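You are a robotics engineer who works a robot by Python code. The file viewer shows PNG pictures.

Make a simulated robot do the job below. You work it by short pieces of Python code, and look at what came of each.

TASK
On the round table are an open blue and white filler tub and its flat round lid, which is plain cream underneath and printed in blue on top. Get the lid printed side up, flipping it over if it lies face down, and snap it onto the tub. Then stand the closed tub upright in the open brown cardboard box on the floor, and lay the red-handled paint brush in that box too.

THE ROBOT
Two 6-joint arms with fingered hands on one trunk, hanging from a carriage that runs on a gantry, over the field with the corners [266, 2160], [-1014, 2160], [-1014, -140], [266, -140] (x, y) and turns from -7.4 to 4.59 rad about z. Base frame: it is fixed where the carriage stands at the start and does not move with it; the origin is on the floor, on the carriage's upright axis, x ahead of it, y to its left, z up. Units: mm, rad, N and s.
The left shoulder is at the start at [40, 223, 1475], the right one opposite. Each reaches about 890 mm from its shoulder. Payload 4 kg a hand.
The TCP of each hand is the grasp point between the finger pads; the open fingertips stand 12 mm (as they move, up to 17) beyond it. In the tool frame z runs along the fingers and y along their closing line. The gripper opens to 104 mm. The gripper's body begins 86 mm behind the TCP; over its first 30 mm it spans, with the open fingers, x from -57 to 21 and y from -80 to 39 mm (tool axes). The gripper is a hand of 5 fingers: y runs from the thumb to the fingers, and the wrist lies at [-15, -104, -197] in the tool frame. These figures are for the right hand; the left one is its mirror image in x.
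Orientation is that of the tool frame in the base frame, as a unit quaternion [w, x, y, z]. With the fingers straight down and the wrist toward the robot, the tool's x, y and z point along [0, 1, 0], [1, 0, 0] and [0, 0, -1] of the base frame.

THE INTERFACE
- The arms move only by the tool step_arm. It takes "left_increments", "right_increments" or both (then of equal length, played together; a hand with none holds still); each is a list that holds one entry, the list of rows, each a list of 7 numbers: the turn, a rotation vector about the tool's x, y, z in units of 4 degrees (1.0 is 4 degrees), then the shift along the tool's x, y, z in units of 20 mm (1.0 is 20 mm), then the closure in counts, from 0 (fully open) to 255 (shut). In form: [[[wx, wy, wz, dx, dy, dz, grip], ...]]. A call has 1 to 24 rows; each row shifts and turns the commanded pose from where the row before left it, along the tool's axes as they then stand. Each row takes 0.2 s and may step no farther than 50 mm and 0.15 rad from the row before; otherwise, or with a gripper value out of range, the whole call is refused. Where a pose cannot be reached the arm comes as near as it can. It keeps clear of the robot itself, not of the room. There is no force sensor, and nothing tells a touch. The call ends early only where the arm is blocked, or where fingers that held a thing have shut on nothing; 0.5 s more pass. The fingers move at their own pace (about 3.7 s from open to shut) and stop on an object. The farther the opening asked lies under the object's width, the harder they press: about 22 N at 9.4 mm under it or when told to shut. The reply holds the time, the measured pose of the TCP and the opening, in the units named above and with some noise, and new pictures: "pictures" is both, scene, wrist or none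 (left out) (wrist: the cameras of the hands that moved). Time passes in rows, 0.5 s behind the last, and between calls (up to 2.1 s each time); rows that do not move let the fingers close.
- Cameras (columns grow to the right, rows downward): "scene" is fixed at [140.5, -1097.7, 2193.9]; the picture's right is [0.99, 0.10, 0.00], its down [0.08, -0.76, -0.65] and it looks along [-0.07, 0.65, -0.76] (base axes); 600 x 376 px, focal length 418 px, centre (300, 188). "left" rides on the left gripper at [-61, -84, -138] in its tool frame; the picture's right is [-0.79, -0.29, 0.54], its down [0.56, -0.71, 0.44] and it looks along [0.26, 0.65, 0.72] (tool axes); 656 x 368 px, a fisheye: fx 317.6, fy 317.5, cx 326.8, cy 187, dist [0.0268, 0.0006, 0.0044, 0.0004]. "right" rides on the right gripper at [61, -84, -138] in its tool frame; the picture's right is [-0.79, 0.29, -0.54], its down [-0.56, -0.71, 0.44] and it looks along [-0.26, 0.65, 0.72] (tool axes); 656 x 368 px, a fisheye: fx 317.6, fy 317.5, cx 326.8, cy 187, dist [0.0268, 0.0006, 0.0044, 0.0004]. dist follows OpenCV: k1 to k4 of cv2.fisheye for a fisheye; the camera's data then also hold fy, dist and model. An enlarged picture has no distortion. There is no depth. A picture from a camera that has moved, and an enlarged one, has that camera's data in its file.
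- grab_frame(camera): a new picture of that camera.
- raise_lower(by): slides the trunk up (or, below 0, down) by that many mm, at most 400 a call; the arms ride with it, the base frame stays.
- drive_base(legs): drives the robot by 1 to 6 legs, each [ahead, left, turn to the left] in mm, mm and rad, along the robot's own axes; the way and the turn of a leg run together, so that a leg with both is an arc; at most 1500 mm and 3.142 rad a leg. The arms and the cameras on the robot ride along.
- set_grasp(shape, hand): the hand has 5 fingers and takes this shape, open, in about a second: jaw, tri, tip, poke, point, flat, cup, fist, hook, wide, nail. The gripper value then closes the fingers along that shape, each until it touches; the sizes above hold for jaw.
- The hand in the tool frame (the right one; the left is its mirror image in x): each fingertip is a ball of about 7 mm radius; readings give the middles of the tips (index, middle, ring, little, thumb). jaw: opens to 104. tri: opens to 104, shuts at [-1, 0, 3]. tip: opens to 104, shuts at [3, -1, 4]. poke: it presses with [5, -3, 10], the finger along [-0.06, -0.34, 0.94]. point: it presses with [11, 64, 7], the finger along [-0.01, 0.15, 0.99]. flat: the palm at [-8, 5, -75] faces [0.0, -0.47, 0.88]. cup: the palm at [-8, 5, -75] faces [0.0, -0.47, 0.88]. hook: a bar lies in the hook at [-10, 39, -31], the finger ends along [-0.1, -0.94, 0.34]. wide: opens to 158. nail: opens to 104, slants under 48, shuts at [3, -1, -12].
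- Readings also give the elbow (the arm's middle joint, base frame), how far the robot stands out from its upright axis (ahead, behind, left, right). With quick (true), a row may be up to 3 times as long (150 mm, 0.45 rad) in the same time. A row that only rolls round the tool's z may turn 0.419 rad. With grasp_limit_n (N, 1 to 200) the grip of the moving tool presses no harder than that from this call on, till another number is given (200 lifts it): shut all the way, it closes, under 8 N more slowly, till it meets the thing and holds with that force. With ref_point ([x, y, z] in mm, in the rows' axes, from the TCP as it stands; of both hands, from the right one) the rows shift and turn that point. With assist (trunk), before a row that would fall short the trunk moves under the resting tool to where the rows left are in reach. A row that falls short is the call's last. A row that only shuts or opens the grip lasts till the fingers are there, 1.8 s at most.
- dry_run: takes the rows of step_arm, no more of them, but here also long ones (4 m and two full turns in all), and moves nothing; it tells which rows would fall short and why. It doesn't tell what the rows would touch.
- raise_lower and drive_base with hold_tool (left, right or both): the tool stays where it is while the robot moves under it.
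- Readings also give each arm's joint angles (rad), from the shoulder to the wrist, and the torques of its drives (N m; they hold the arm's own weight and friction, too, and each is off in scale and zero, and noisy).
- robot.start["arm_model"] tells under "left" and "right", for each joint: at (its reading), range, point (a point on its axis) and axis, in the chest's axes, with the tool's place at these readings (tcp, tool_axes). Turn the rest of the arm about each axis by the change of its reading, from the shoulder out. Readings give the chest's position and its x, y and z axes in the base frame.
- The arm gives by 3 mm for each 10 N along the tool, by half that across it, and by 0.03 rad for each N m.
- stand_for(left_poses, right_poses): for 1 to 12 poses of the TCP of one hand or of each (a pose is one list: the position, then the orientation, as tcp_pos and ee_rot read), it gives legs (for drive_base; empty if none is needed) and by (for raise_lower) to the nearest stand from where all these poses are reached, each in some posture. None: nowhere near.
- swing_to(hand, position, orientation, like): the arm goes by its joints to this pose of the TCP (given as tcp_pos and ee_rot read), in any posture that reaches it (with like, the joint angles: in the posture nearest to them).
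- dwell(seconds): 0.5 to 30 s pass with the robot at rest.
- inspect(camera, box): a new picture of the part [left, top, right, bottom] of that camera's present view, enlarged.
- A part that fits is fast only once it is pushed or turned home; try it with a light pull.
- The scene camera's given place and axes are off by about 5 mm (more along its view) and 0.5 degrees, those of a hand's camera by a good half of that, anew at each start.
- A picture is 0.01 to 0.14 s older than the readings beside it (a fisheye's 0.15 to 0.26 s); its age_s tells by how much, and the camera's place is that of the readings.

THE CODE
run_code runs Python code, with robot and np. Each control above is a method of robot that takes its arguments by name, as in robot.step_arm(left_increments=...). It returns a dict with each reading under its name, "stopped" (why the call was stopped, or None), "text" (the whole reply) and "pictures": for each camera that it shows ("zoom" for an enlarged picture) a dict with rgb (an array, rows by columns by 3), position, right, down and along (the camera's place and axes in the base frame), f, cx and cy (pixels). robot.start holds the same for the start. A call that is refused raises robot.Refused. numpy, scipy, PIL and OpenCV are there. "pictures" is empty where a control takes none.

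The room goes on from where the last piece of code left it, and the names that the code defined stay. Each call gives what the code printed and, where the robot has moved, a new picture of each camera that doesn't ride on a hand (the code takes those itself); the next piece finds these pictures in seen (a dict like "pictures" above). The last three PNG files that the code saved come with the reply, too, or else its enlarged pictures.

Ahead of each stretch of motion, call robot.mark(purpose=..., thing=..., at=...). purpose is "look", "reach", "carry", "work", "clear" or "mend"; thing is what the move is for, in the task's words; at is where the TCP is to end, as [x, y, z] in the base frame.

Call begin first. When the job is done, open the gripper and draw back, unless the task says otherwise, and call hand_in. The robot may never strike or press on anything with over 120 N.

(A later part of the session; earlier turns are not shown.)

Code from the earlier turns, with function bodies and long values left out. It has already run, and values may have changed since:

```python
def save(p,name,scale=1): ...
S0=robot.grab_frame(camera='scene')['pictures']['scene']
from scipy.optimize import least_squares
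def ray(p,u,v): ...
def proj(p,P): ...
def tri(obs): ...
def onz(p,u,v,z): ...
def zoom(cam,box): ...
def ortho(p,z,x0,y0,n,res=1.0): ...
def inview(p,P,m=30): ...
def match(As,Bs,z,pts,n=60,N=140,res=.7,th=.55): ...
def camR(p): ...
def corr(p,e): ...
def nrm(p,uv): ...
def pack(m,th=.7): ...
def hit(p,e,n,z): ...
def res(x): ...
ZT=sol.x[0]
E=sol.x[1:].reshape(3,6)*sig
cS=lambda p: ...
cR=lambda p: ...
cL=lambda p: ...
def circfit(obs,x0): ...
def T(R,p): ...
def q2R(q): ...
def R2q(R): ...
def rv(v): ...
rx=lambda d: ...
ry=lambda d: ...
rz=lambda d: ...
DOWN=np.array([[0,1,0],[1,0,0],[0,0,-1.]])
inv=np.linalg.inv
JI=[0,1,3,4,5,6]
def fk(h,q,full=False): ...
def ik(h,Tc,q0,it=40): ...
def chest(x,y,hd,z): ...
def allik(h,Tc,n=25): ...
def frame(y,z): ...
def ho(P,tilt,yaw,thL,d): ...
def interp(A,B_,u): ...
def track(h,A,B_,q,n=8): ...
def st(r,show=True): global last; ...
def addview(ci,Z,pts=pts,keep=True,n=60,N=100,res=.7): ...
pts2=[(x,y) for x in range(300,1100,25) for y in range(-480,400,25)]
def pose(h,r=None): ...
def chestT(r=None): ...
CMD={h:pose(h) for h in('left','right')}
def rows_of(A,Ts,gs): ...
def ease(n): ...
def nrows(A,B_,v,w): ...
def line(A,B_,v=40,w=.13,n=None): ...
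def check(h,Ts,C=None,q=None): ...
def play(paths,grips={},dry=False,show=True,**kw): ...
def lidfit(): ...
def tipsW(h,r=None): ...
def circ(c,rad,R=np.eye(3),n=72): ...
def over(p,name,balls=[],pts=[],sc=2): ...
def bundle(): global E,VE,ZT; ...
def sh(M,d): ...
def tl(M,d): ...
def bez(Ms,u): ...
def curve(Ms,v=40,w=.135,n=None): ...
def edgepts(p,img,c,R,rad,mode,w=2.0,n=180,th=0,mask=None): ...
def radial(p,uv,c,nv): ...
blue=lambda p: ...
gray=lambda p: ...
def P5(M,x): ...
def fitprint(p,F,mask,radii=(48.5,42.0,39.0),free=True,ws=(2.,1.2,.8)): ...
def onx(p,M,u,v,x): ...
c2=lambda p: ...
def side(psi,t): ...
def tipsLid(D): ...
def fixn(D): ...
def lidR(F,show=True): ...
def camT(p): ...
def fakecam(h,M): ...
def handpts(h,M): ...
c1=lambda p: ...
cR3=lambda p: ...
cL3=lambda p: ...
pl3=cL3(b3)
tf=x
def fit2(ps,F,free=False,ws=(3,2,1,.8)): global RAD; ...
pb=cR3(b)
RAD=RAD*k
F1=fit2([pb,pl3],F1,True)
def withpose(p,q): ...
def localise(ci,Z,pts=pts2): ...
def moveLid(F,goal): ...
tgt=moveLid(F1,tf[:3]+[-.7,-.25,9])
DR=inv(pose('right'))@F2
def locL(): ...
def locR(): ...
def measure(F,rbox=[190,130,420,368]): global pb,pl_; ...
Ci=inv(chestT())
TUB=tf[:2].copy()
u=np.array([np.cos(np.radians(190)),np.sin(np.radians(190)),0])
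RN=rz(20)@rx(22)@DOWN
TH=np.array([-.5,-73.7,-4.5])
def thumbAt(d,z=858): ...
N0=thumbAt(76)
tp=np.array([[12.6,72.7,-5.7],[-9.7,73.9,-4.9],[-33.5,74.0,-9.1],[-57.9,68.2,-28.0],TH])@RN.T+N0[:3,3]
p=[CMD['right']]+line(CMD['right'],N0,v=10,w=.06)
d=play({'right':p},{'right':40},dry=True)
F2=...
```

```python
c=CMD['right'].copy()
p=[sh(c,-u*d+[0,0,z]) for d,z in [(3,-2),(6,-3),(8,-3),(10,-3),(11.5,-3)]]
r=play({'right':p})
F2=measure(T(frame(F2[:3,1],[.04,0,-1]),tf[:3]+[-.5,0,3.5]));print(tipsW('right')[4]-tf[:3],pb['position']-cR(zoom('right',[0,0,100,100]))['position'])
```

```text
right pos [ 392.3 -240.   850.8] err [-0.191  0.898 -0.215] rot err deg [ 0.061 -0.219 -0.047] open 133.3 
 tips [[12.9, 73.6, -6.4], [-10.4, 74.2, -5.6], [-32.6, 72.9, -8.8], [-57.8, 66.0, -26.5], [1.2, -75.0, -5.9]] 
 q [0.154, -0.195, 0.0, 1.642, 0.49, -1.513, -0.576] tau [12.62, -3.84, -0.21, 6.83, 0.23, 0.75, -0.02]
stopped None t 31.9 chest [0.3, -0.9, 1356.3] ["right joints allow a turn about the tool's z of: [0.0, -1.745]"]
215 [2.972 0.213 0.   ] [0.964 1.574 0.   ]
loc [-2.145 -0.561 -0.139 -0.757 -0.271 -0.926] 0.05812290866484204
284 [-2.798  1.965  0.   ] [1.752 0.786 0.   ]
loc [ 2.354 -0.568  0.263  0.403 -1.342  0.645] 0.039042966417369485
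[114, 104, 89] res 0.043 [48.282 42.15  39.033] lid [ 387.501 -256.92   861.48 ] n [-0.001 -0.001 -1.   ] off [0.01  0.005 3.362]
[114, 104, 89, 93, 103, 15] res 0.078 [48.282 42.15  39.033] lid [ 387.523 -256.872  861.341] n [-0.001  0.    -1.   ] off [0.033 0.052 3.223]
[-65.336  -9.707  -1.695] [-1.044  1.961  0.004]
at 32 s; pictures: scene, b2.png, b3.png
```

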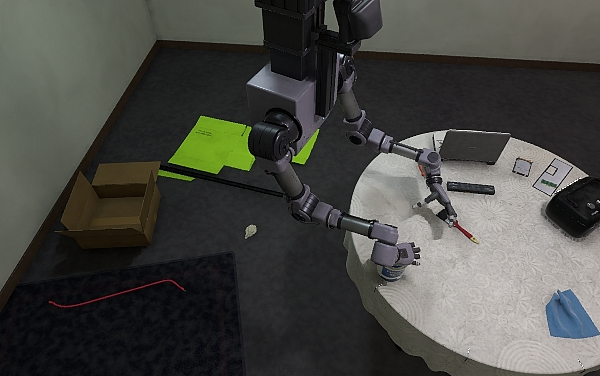

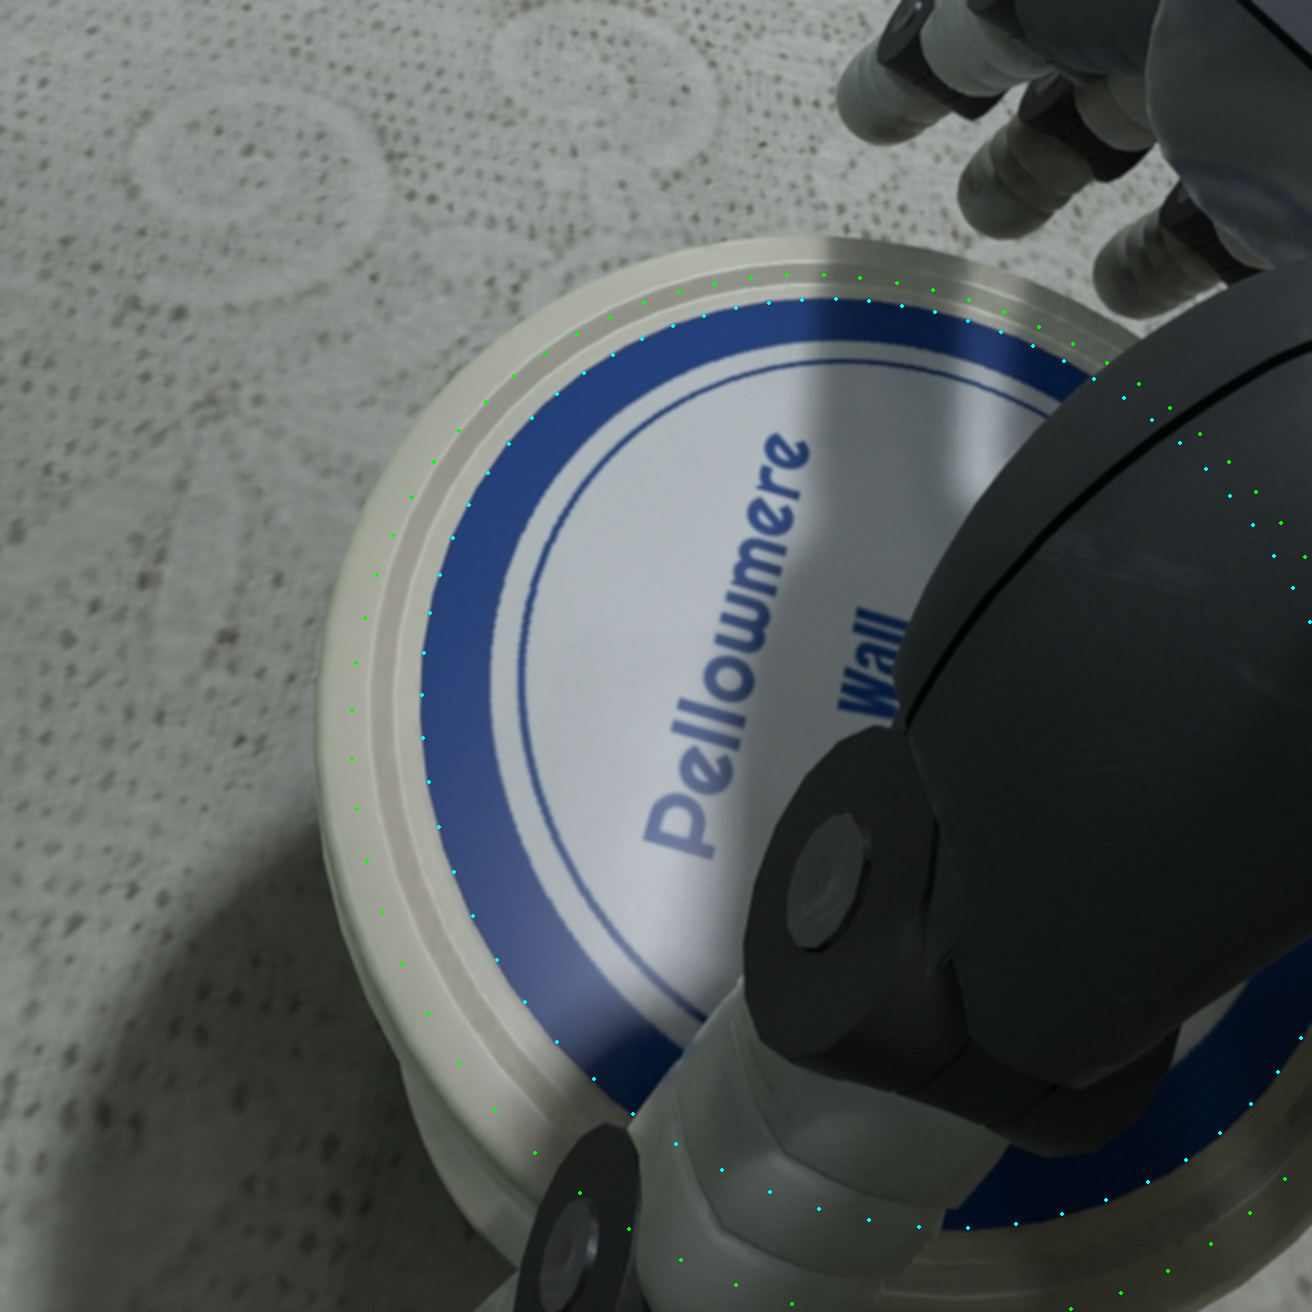

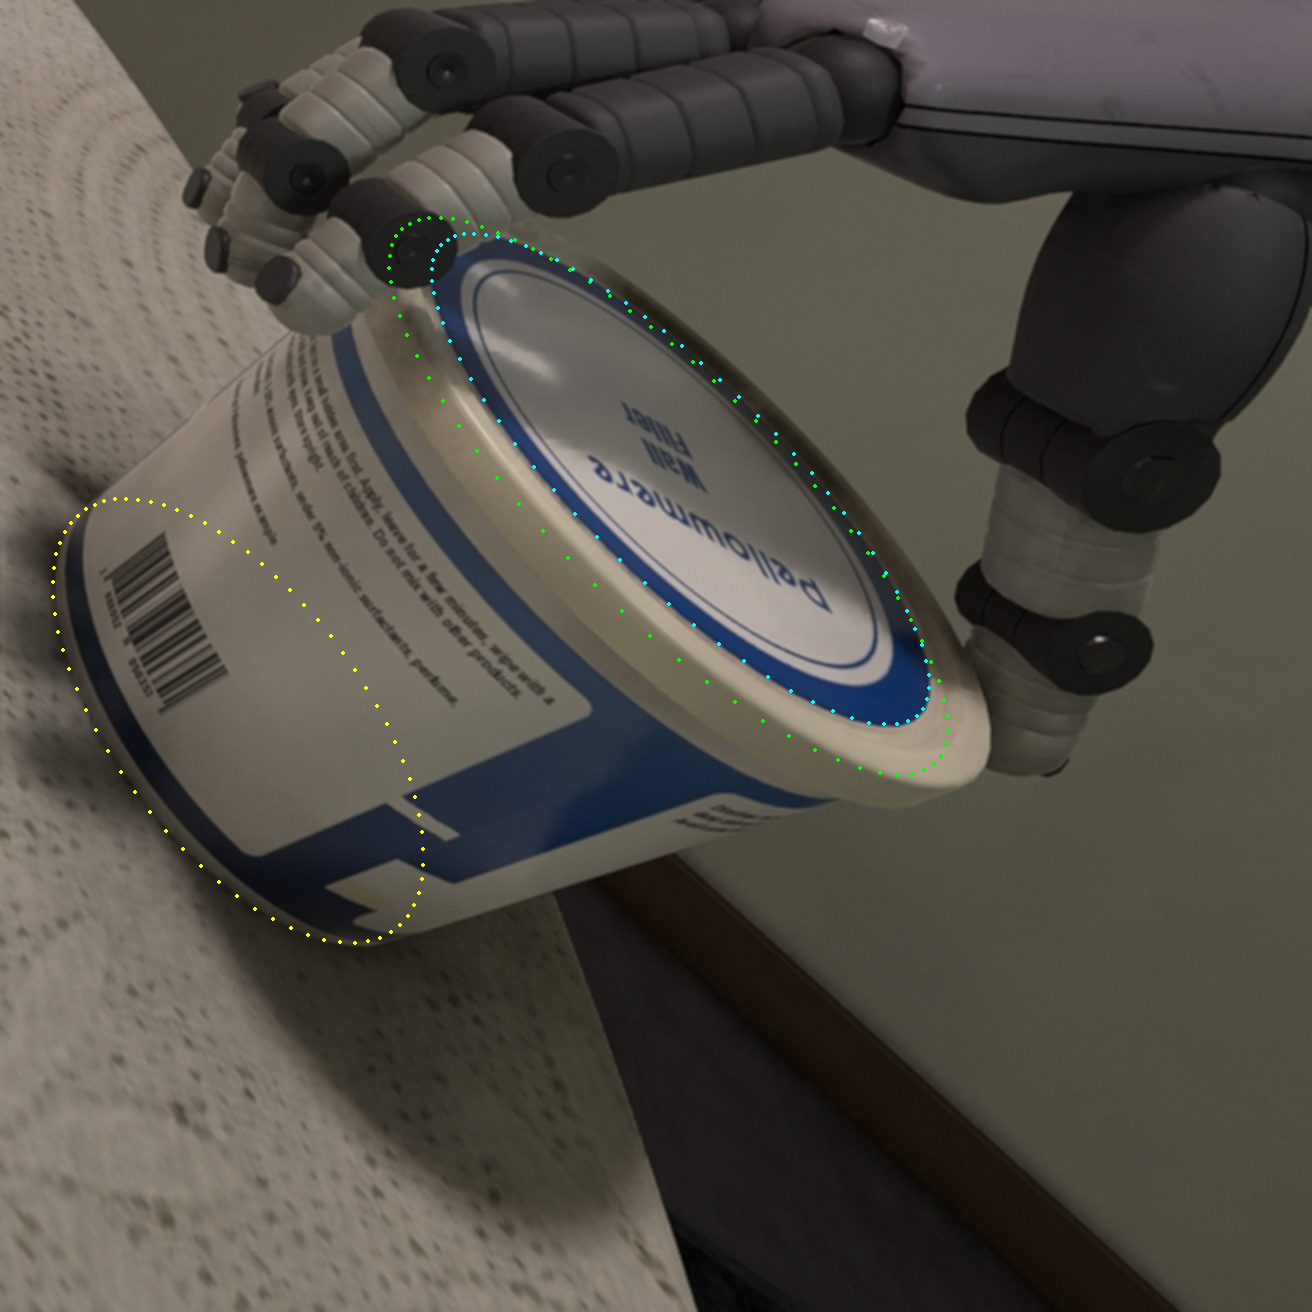

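```python
RP=rz(40)@rx(14)@ry(-3)@DOWN
CP=np.array([-9,0,9.])
def pressAt(z): return T(RP,np.r_[TUB,z]-RP@CP)
H=pressAt(861.3+7+9)
c=CMD['right'].copy();mid=sh(c,u*5+[0,-3,28])
p=curve([c,sh(c,u*8+[0,-3,10]),sh(mid,[0,-3,20]),H],v=10,w=.06);check('right',p)
g=[40 if M[2,3]<878 else 165 for M in p];print([M[:3,3].round() for M in p],g)
d=play({'right':p+[pressAt(850)]},{'right':g},dry=True)
if 'every row' in d['text']:
    robot.mark(purpose='work',thing='lid',at=[float(x) for x in pressAt(866)[:3,3].round()])
    r=play({'right':p+[H]},{'right':g+[166]})
    print(tipsW('right')-tf[:3])
    F2=measure(F2)
```

```text
right rows 11 margin 0.209 err 0.0001 [ 0.207 -0.178  0.     1.718  0.546 -1.726 -0.845]
[array([ 391., -242.,  853.]), array([ 389., -243.,  859.]), array([ 388., -245.,  868.]), array([ 387., -246.,  877.]), array([ 386., -248.,  884.]), array([ 385., -249.,  888.]), array([ 385., -250.,  890.]), array([ 384., -251.,  890.]), array([ 384., -252.,  890.]), array([ 383., -252.,  889.]), array([ 383., -252.,  888.])] [40, 40, 40, 40, 165, 165, 165, 165, 165, 165, 165]
every row is in reach
right fingertips at the last pose, as now bent (base frame): [[432.0, -197.0, 873.0], [447.0, -214.0, 867.0], [461.0, -232.0, 865.0], [472.0, -258.0, 876.0], [325.0, -300.0, 863.0]]
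right pos [ 383.4 -250.7  887. ] err [ 0.486  1.503 -1.198] rot err deg [-0.14   0.031 -0.219] open 53.1 
 tips [[7.6, 32.4, 4.3], [-10.7, 33.2, 3.6], [-29.5, 34.8, 0.1], [-50.7, 35.0, -12.3], [-0.5, -33.9, 3.2]] 
 q [0.208, -0.183, 0.0, 1.719, 0.538, -1.73, -0.843] tau [12.49, -2.01, -0.29, 6.43, 0.19, 0.33, 0.01]
stopped None t 34.8 chest [0.5, -0.8, 1356.3] ["right joints allow a turn about the tool's z of: [0.0, -0.698]"]
[[ 15.827  33.22   28.123]
 [ 27.887  19.915  24.44 ]
 [ 41.199   6.134  23.391]
 [ 55.938 -12.249  30.325]
 [-30.44  -14.791  24.005]]
178 [ 0.734 -1.374  0.   ] [2.374 2.191 0.   ]
loc [ 0.406 -0.847 -0.547  0.098 -0.651 -0.816] 0.05222210491450596
284 [-2.75   2.048  0.   ] [1.736 0.792 0.   ]
loc [ 2.429 -0.519  0.265  0.416 -1.314  0.615] 0.03743372265978451
[121, 101, 64] res 0.04 [48.282 42.15  39.033] lid [ 387.462 -257.094  861.636] n [-0.    -0.002 -1.   ] off [-0.028 -0.17   3.518]
[121, 101, 64, 122, 119, 8] res 0.08 [48.282 42.15  39.033] lid [ 387.51  -256.978  861.343] n [ 0.    -0.001 -1.   ] off [ 0.02  -0.053  3.225]
at 35 s; pictures: scene, b2.png, b3.png
```

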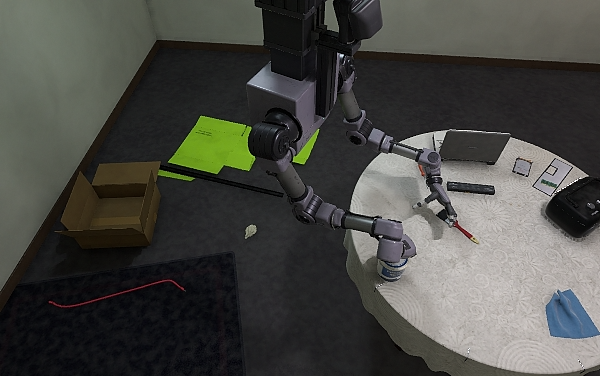

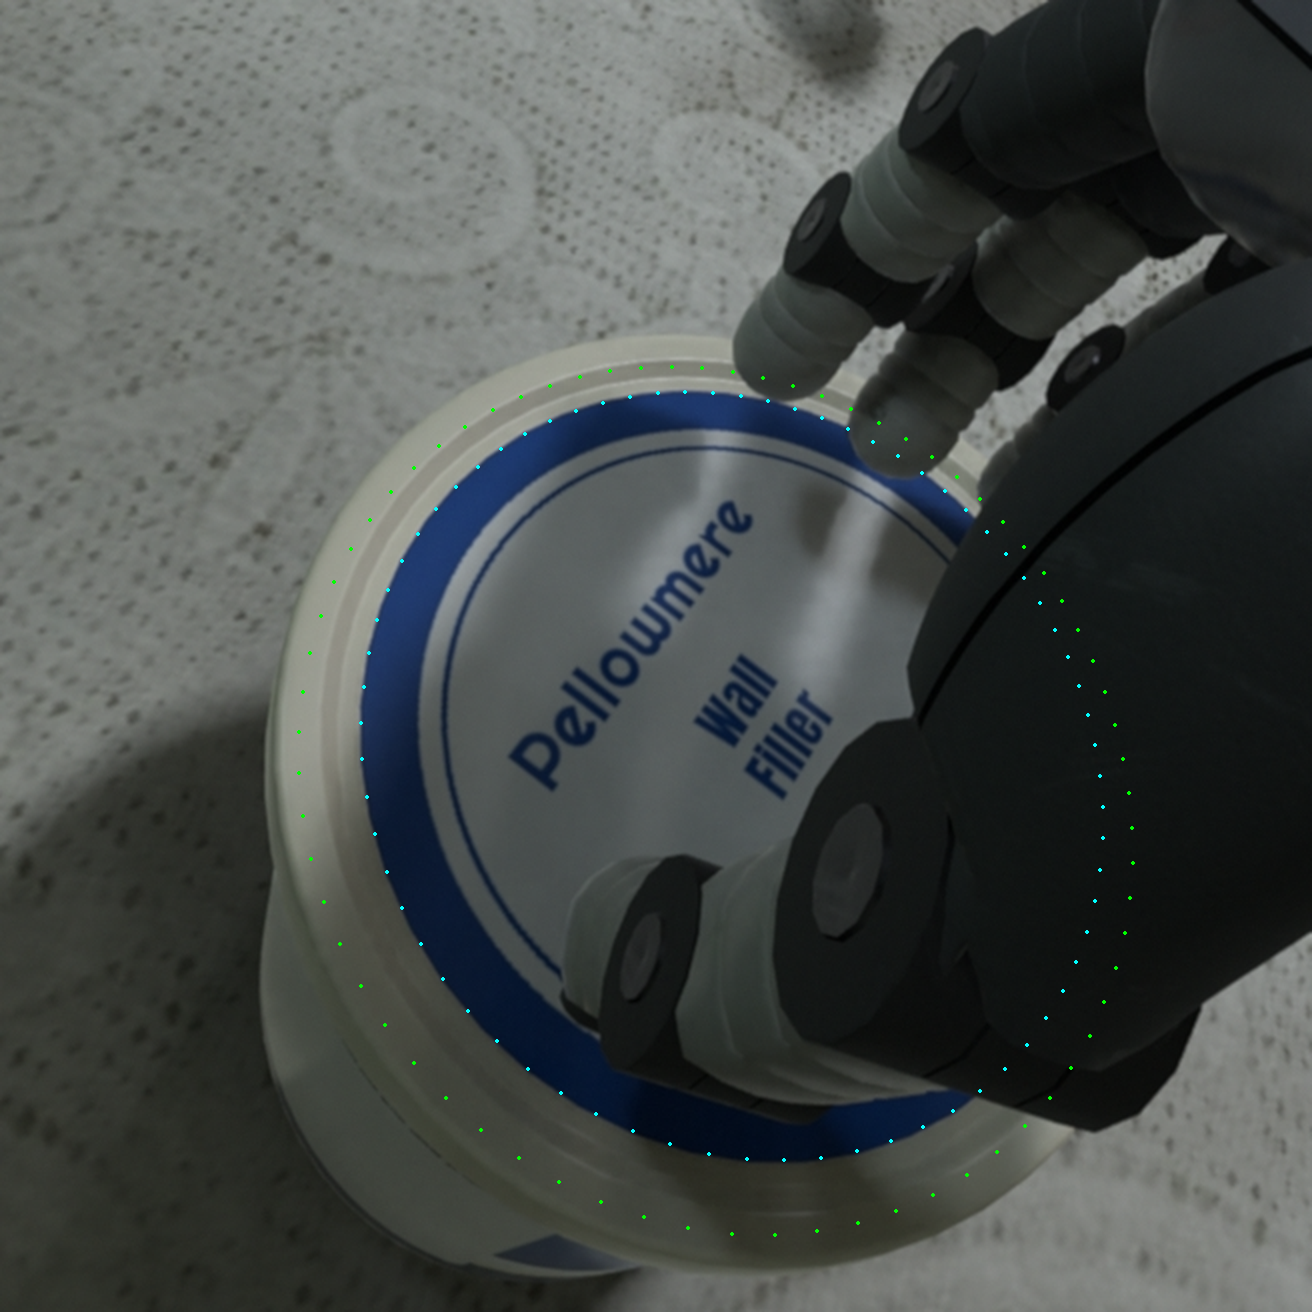

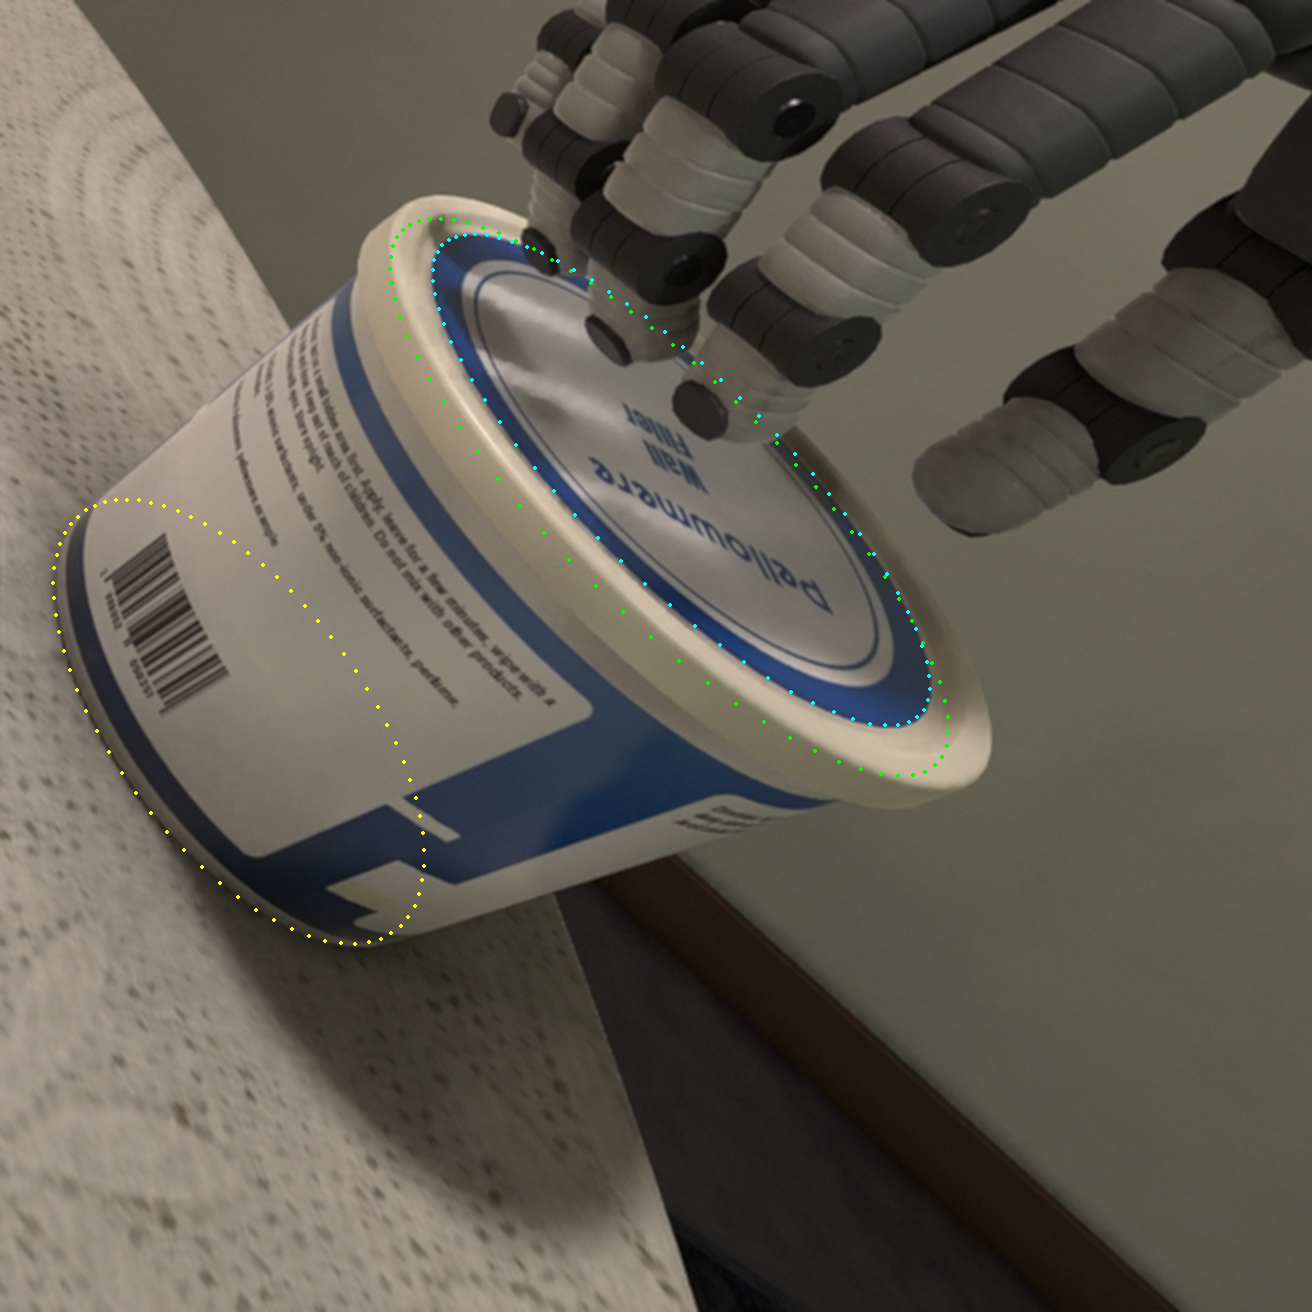

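```python
c=CMD['right'].copy();tau0=np.array(last['right_joint torques'])
def force(h='right'):
    M,ps,ax=fk(h,last[h+'_joint angles'],True);J=np.cross(ax,M[:3,3]-ps)/1000
    return np.linalg.lstsq(J,(np.array(last[h+'_joint torques'])-tau0)[JI],rcond=None)[0]
p=[sh(c,[-1.5,-1.5,-d]) for d in (5,11,15,18,21,24,26)]
r=play({'right':p});print('F',force());print(tipsW('right')-tf[:3])
F3=measure(sh(F2,[0,0,-1]))
```

```text
right pos [ 382.2 -255.   873.7] err [ 0.786 -1.297 11.502] rot err deg [-0.493 -0.446 -0.202] open 56.6 
 tips [[9.4, 35.1, 4.0], [-9.8, 35.0, 3.4], [-29.1, 33.6, -0.3], [-50.7, 35.0, -12.3], [3.4, -36.6, 3.0]] 
 q [0.201, -0.173, 0.0, 1.686, 0.541, -1.684, -0.874] tau [3.87, 1.88, -0.27, -1.25, -2.46, 1.47, -0.64]
stopped None t 36.7 chest [0.6, -1.1, 1356.5] ["right joints allow a turn about the tool's z of: [0.0, -0.873]"]
F [  7.495   0.333 -29.206]
[[ 15.628  31.904  15.667]
 [ 27.574  17.362  11.816]
 [ 38.907   1.274  10.888]
 [ 54.729 -16.52   17.638]
 [-36.093 -17.957  11.571]]
160 [-0.134 -1.851  0.   ] [2.166 1.987 0.   ]
loc [ 0.417 -1.62   0.832  0.13  -0.64  -0.818] 0.06335109289626928
287 [-2.76   2.285  0.   ] [1.782 0.827 0.   ]
loc [ 2.544 -0.552  0.336  0.428 -1.291  0.634] 0.037640470143543325
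[104, 73, 63] res 0.043 [48.282 42.15  39.033] lid [ 387.034 -257.274  860.523] n [-0.004  0.007 -1.   ] off [-0.456 -0.349  2.405]
[103, 74, 62, 110, 67, 11] res 0.075 [48.282 42.15  39.033] lid [ 387.156 -257.076  860.145] n [-0.     0.005 -1.   ] off [-0.335 -0.152  2.027]
at 37 s; pictures: scene, b2.png, b3.png
```

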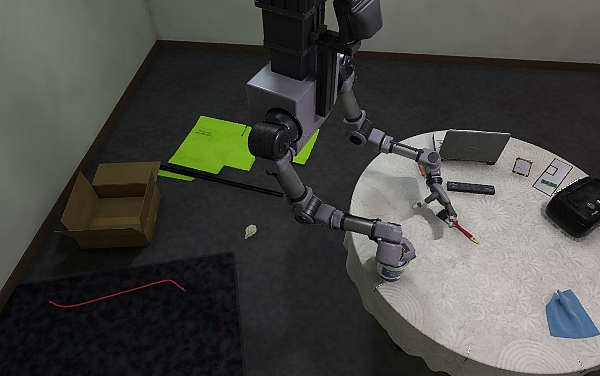

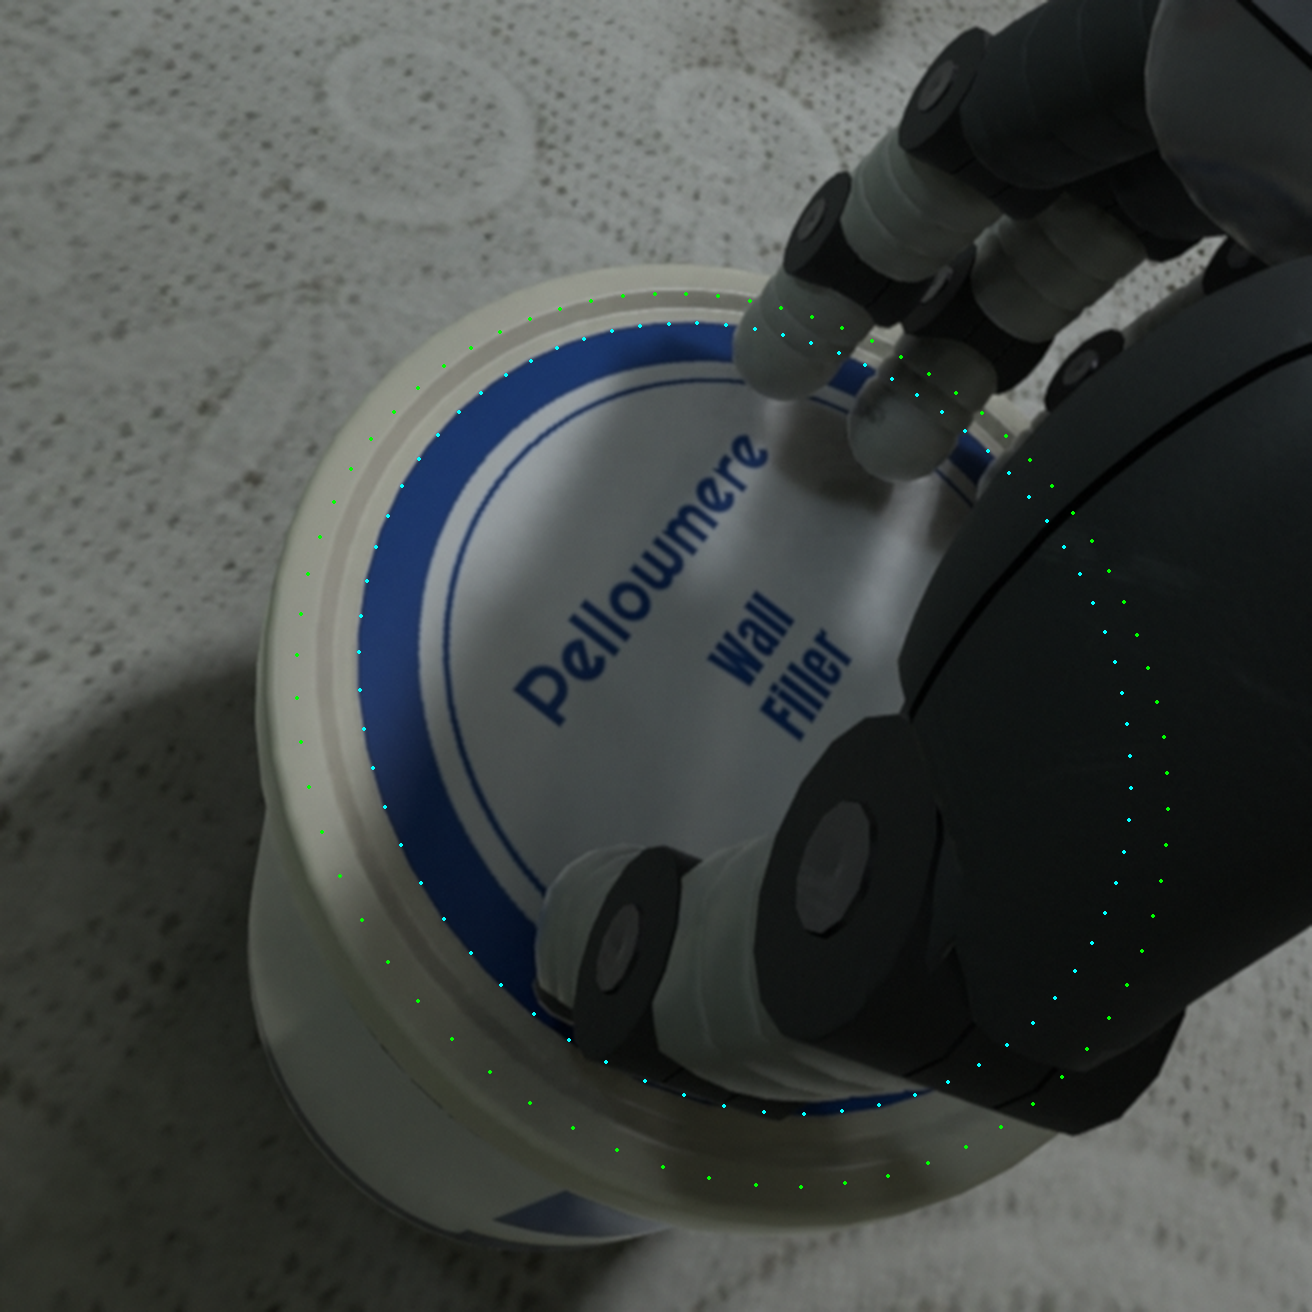

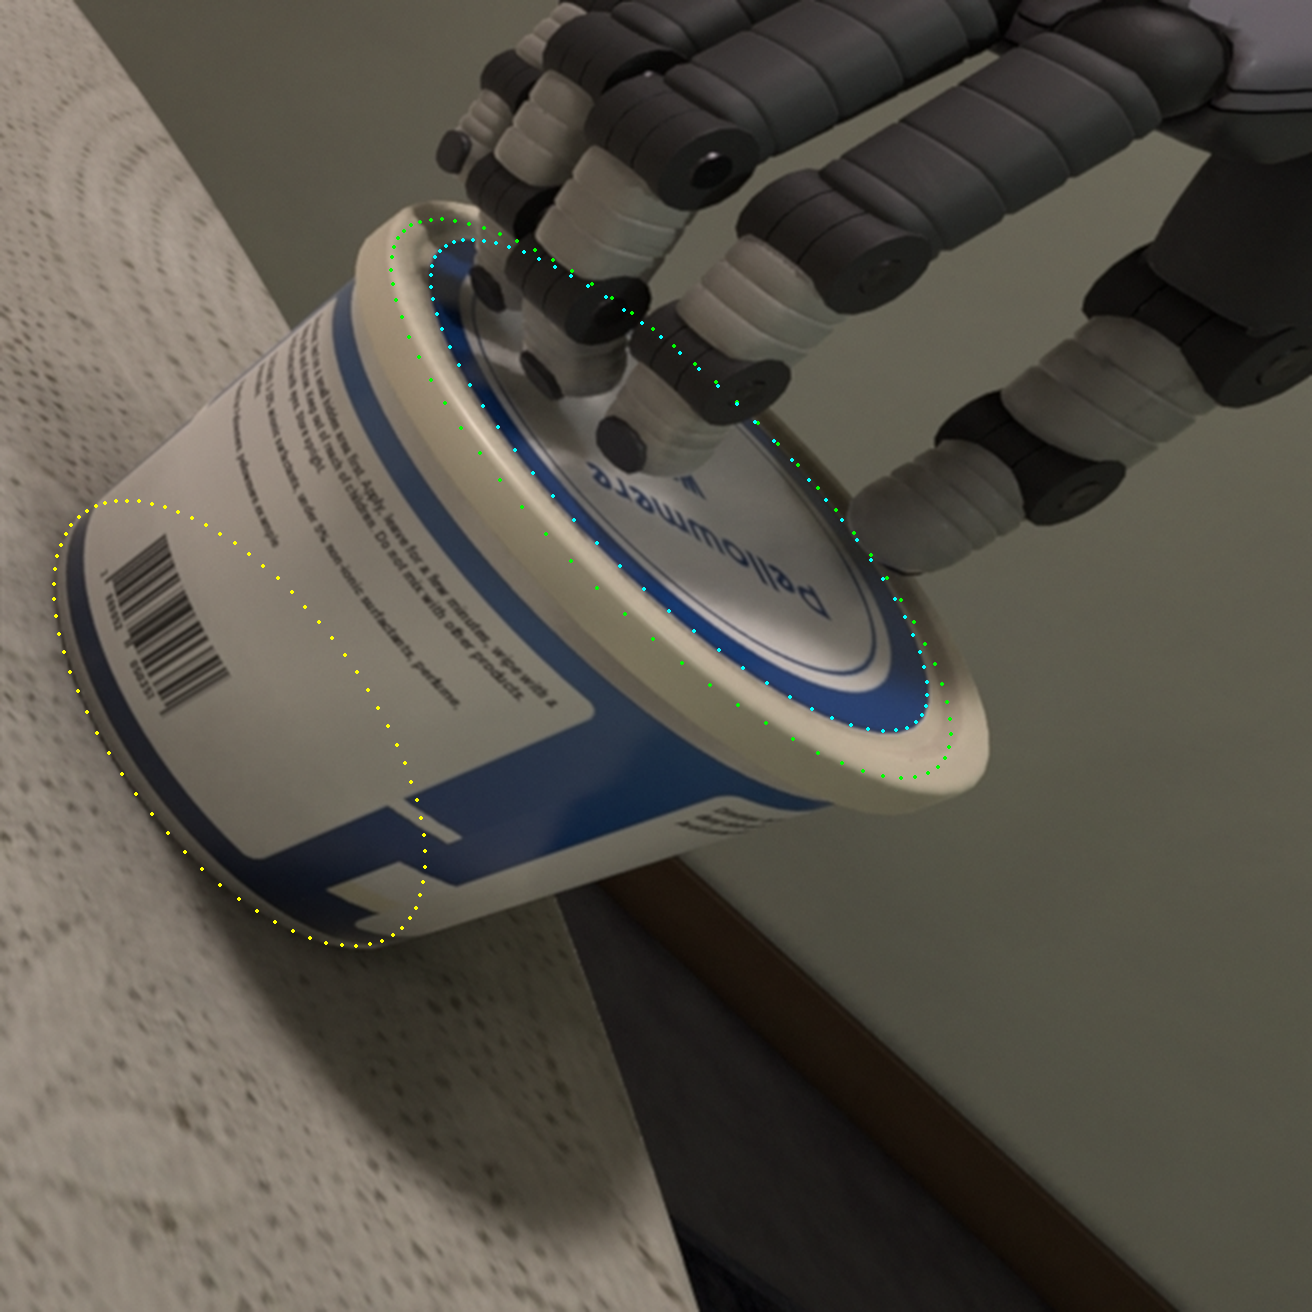

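```python
p=[sh(c,[-1.5,-1.5,-d]) for d in (29,32,34)]
r=play({'right':p});print('F',force());print(tipsW('right')-tf[:3])
F4=measure(sh(F3,[0,0,-.5]))
```

```text
right pos [ 382.4 -254.6  874.3] err [ 0.986 -0.897 20.102] rot err deg [-0.919 -0.224 -0.411] open 57.1 
 tips [[9.4, 35.1, 4.0], [-9.5, 33.8, 3.8], [-29.1, 33.6, -0.3], [-50.7, 35.0, -12.3], [2.0, -37.4, 3.6]] 
 q [0.201, -0.18, 0.0, 1.684, 0.527, -1.684, -0.873] tau [-0.69, 4.9, -0.27, -6.16, -3.85, 2.61, -1.3]
stopped None t 37.8 chest [0.4, -1.1, 1356.6] ["right joints allow a turn about the tool's z of: [0.175, -0.873]"]
F [ 14.759   0.307 -48.81 ]
[[ 15.938  32.227  15.964]
 [ 26.653  17.167  11.802]
 [ 39.086   1.475  11.322]
 [ 54.869 -16.326  18.143]
 [-35.802 -18.903  11.5  ]]
159 [ 2.3   -0.848  0.   ] [1.23  1.325 0.   ]
loc [-0.45  -1.292 -0.055 -0.584 -1.397 -0.616] 0.06246563040950548
285 [-4.347  1.195  0.   ] [2.409 1.218 0.   ]
loc [ 1.196 -0.487 -0.637  0.767 -1.319  0.782] 0.04047703945775538
[106, 75, 62] res 0.042 [48.282 42.15  39.033] lid [ 387.607 -257.42   860.316] n [-0.004  0.007 -1.   ] off [ 0.117 -0.496  2.198]
[105, 75, 64, 108, 66, 10] res 0.077 [48.282 42.15  39.033] lid [ 387.647 -257.297  860.117] n [-0.001  0.005 -1.   ] off [ 0.156 -0.373  1.999]
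at 38 s; pictures: scene, b2.png, b3.png
```

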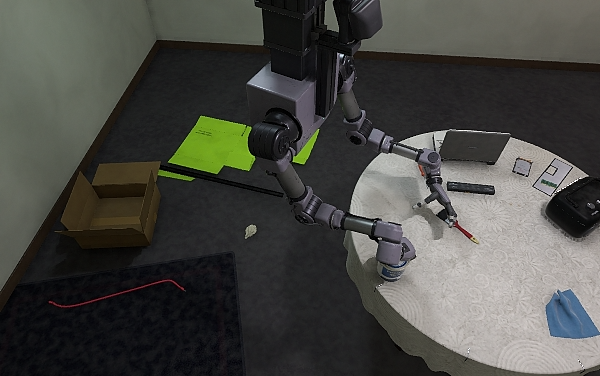

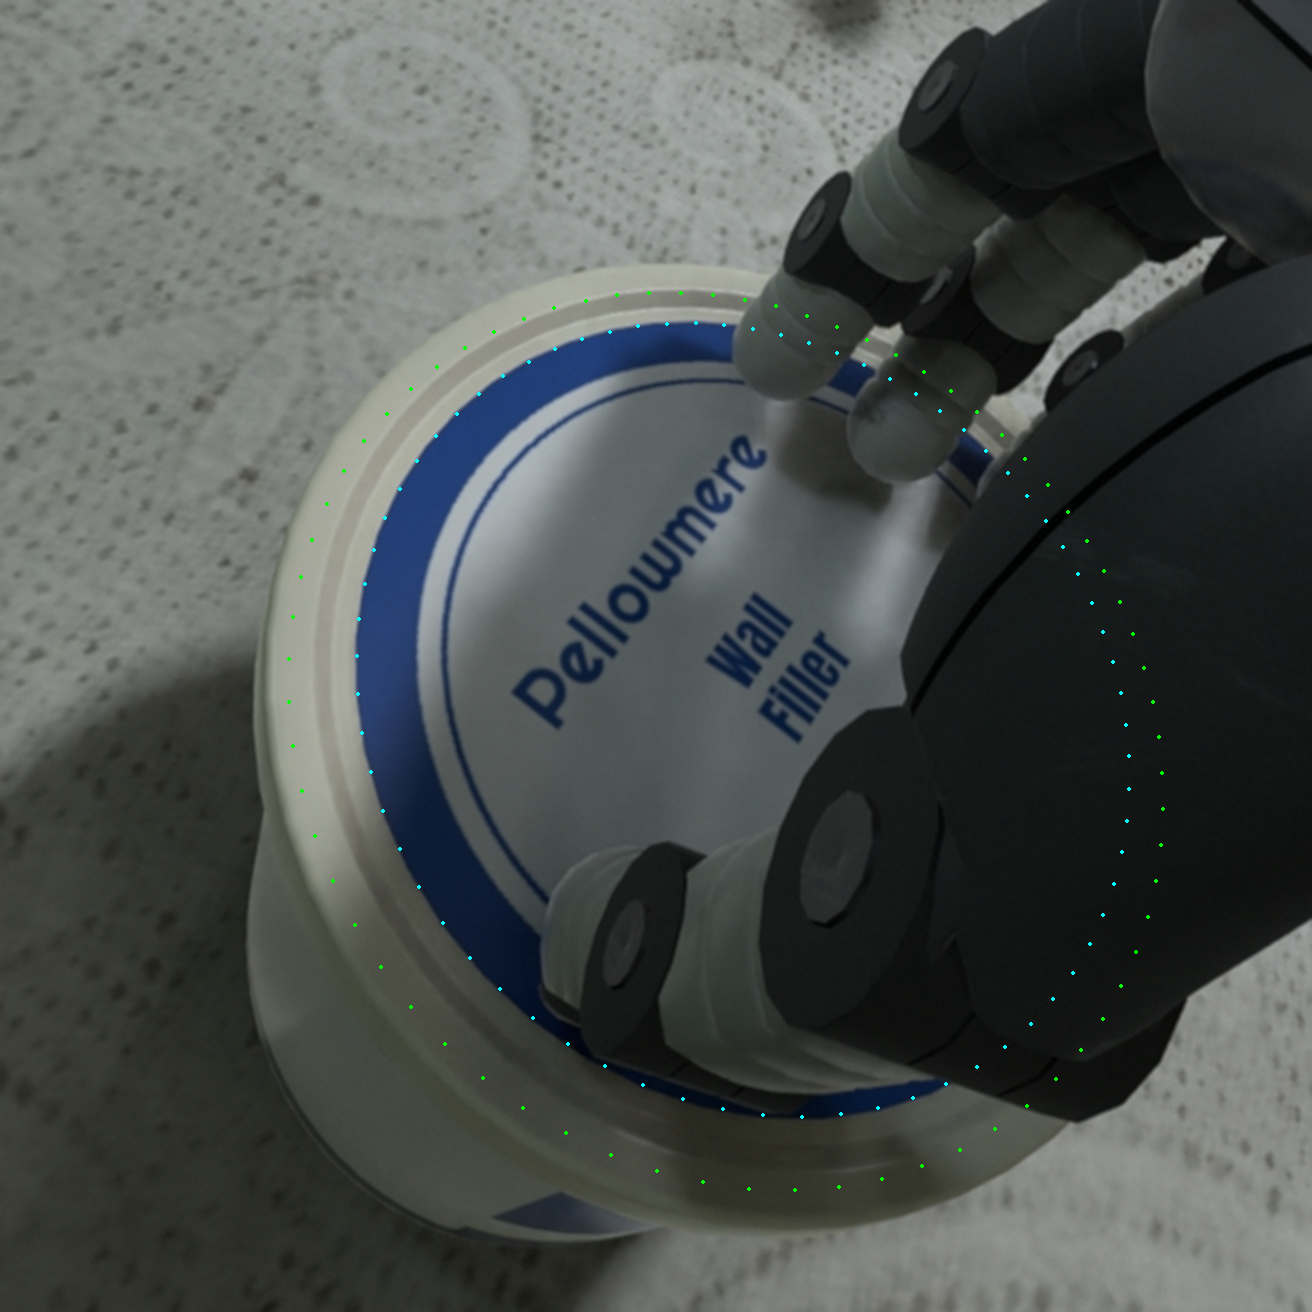

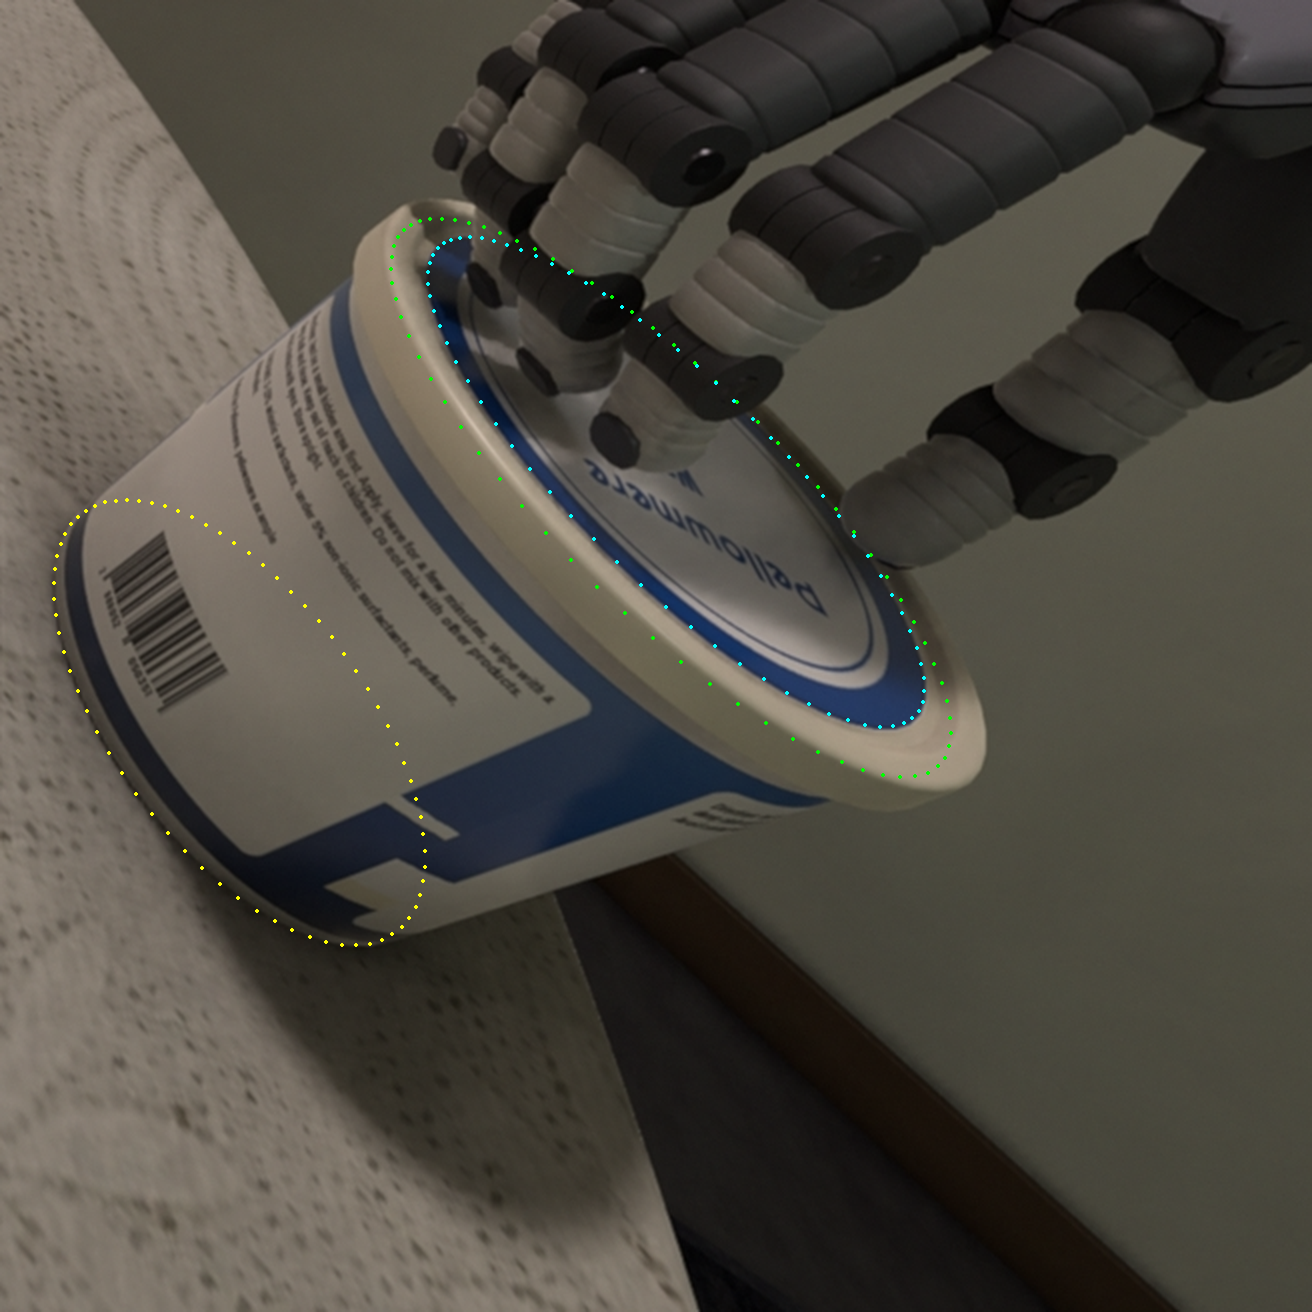

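```python
p=[sh(c,[-1.5,-1.5,-d]) for d in (27,18,10,6)]
r=play({'right':p+[p[-1]]},{'right':[166,166,166,41,40]});print('F',force());print(tipsW('right')-tf[:3])
F5=measure(F4)
```

```text
right pos [ 380.4 -253.8  882.4] err [-1.014 -0.097  0.202] rot err deg [ 0.017 -0.169 -0.25 ] open 133.1 
 tips [[12.2, 72.9, -5.3], [-10.6, 72.4, -6.2], [-32.8, 72.1, -7.9], [-57.1, 65.9, -27.3], [-0.3, -73.9, -5.5]] 
 q [0.202, -0.173, 0.0, 1.709, 0.55, -1.714, -0.852] tau [13.1, -1.8, -0.12, 6.12, 0.25, 0.32, -0.03]
stopped None t 39.3 chest [0.5, -0.8, 1356.3] ["right joints allow a turn about the tool's z of: [0.0, -0.698]"]
F [ 1.399 -0.013 -0.723]
[[ 42.473  56.902  36.233]
 [ 56.348  39.382  31.599]
 [ 70.094  22.261  27.896]
 [ 82.539  -4.022  40.529]
 [-63.618 -44.775  25.605]]
172 [ 1.316 -2.351  0.   ] [1.97  1.779 0.   ]
loc [-1.211 -2.271 -0.05  -0.248 -0.43  -0.965] 0.060226479105978115
285 [-4.228  1.453  0.   ] [2.242 1.369 0.   ]
loc [ 0.334 -0.286 -0.686  0.965 -0.595  0.7  ] 0.041091933591420826
[101, 105, 75] res 0.041 [48.282 42.15  39.033] lid [ 387.46  -257.268  860.542] n [-0.001 -0.003 -1.   ] off [-0.031 -0.343  2.425]
[102, 105, 75, 110, 102, 14] res 0.085 [48.282 42.15  39.033] lid [ 387.557 -257.097  860.138] n [-0.001 -0.001 -1.   ] off [ 0.067 -0.172  2.02 ]
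at 39 s; pictures: scene, b2.png, b3.png
```

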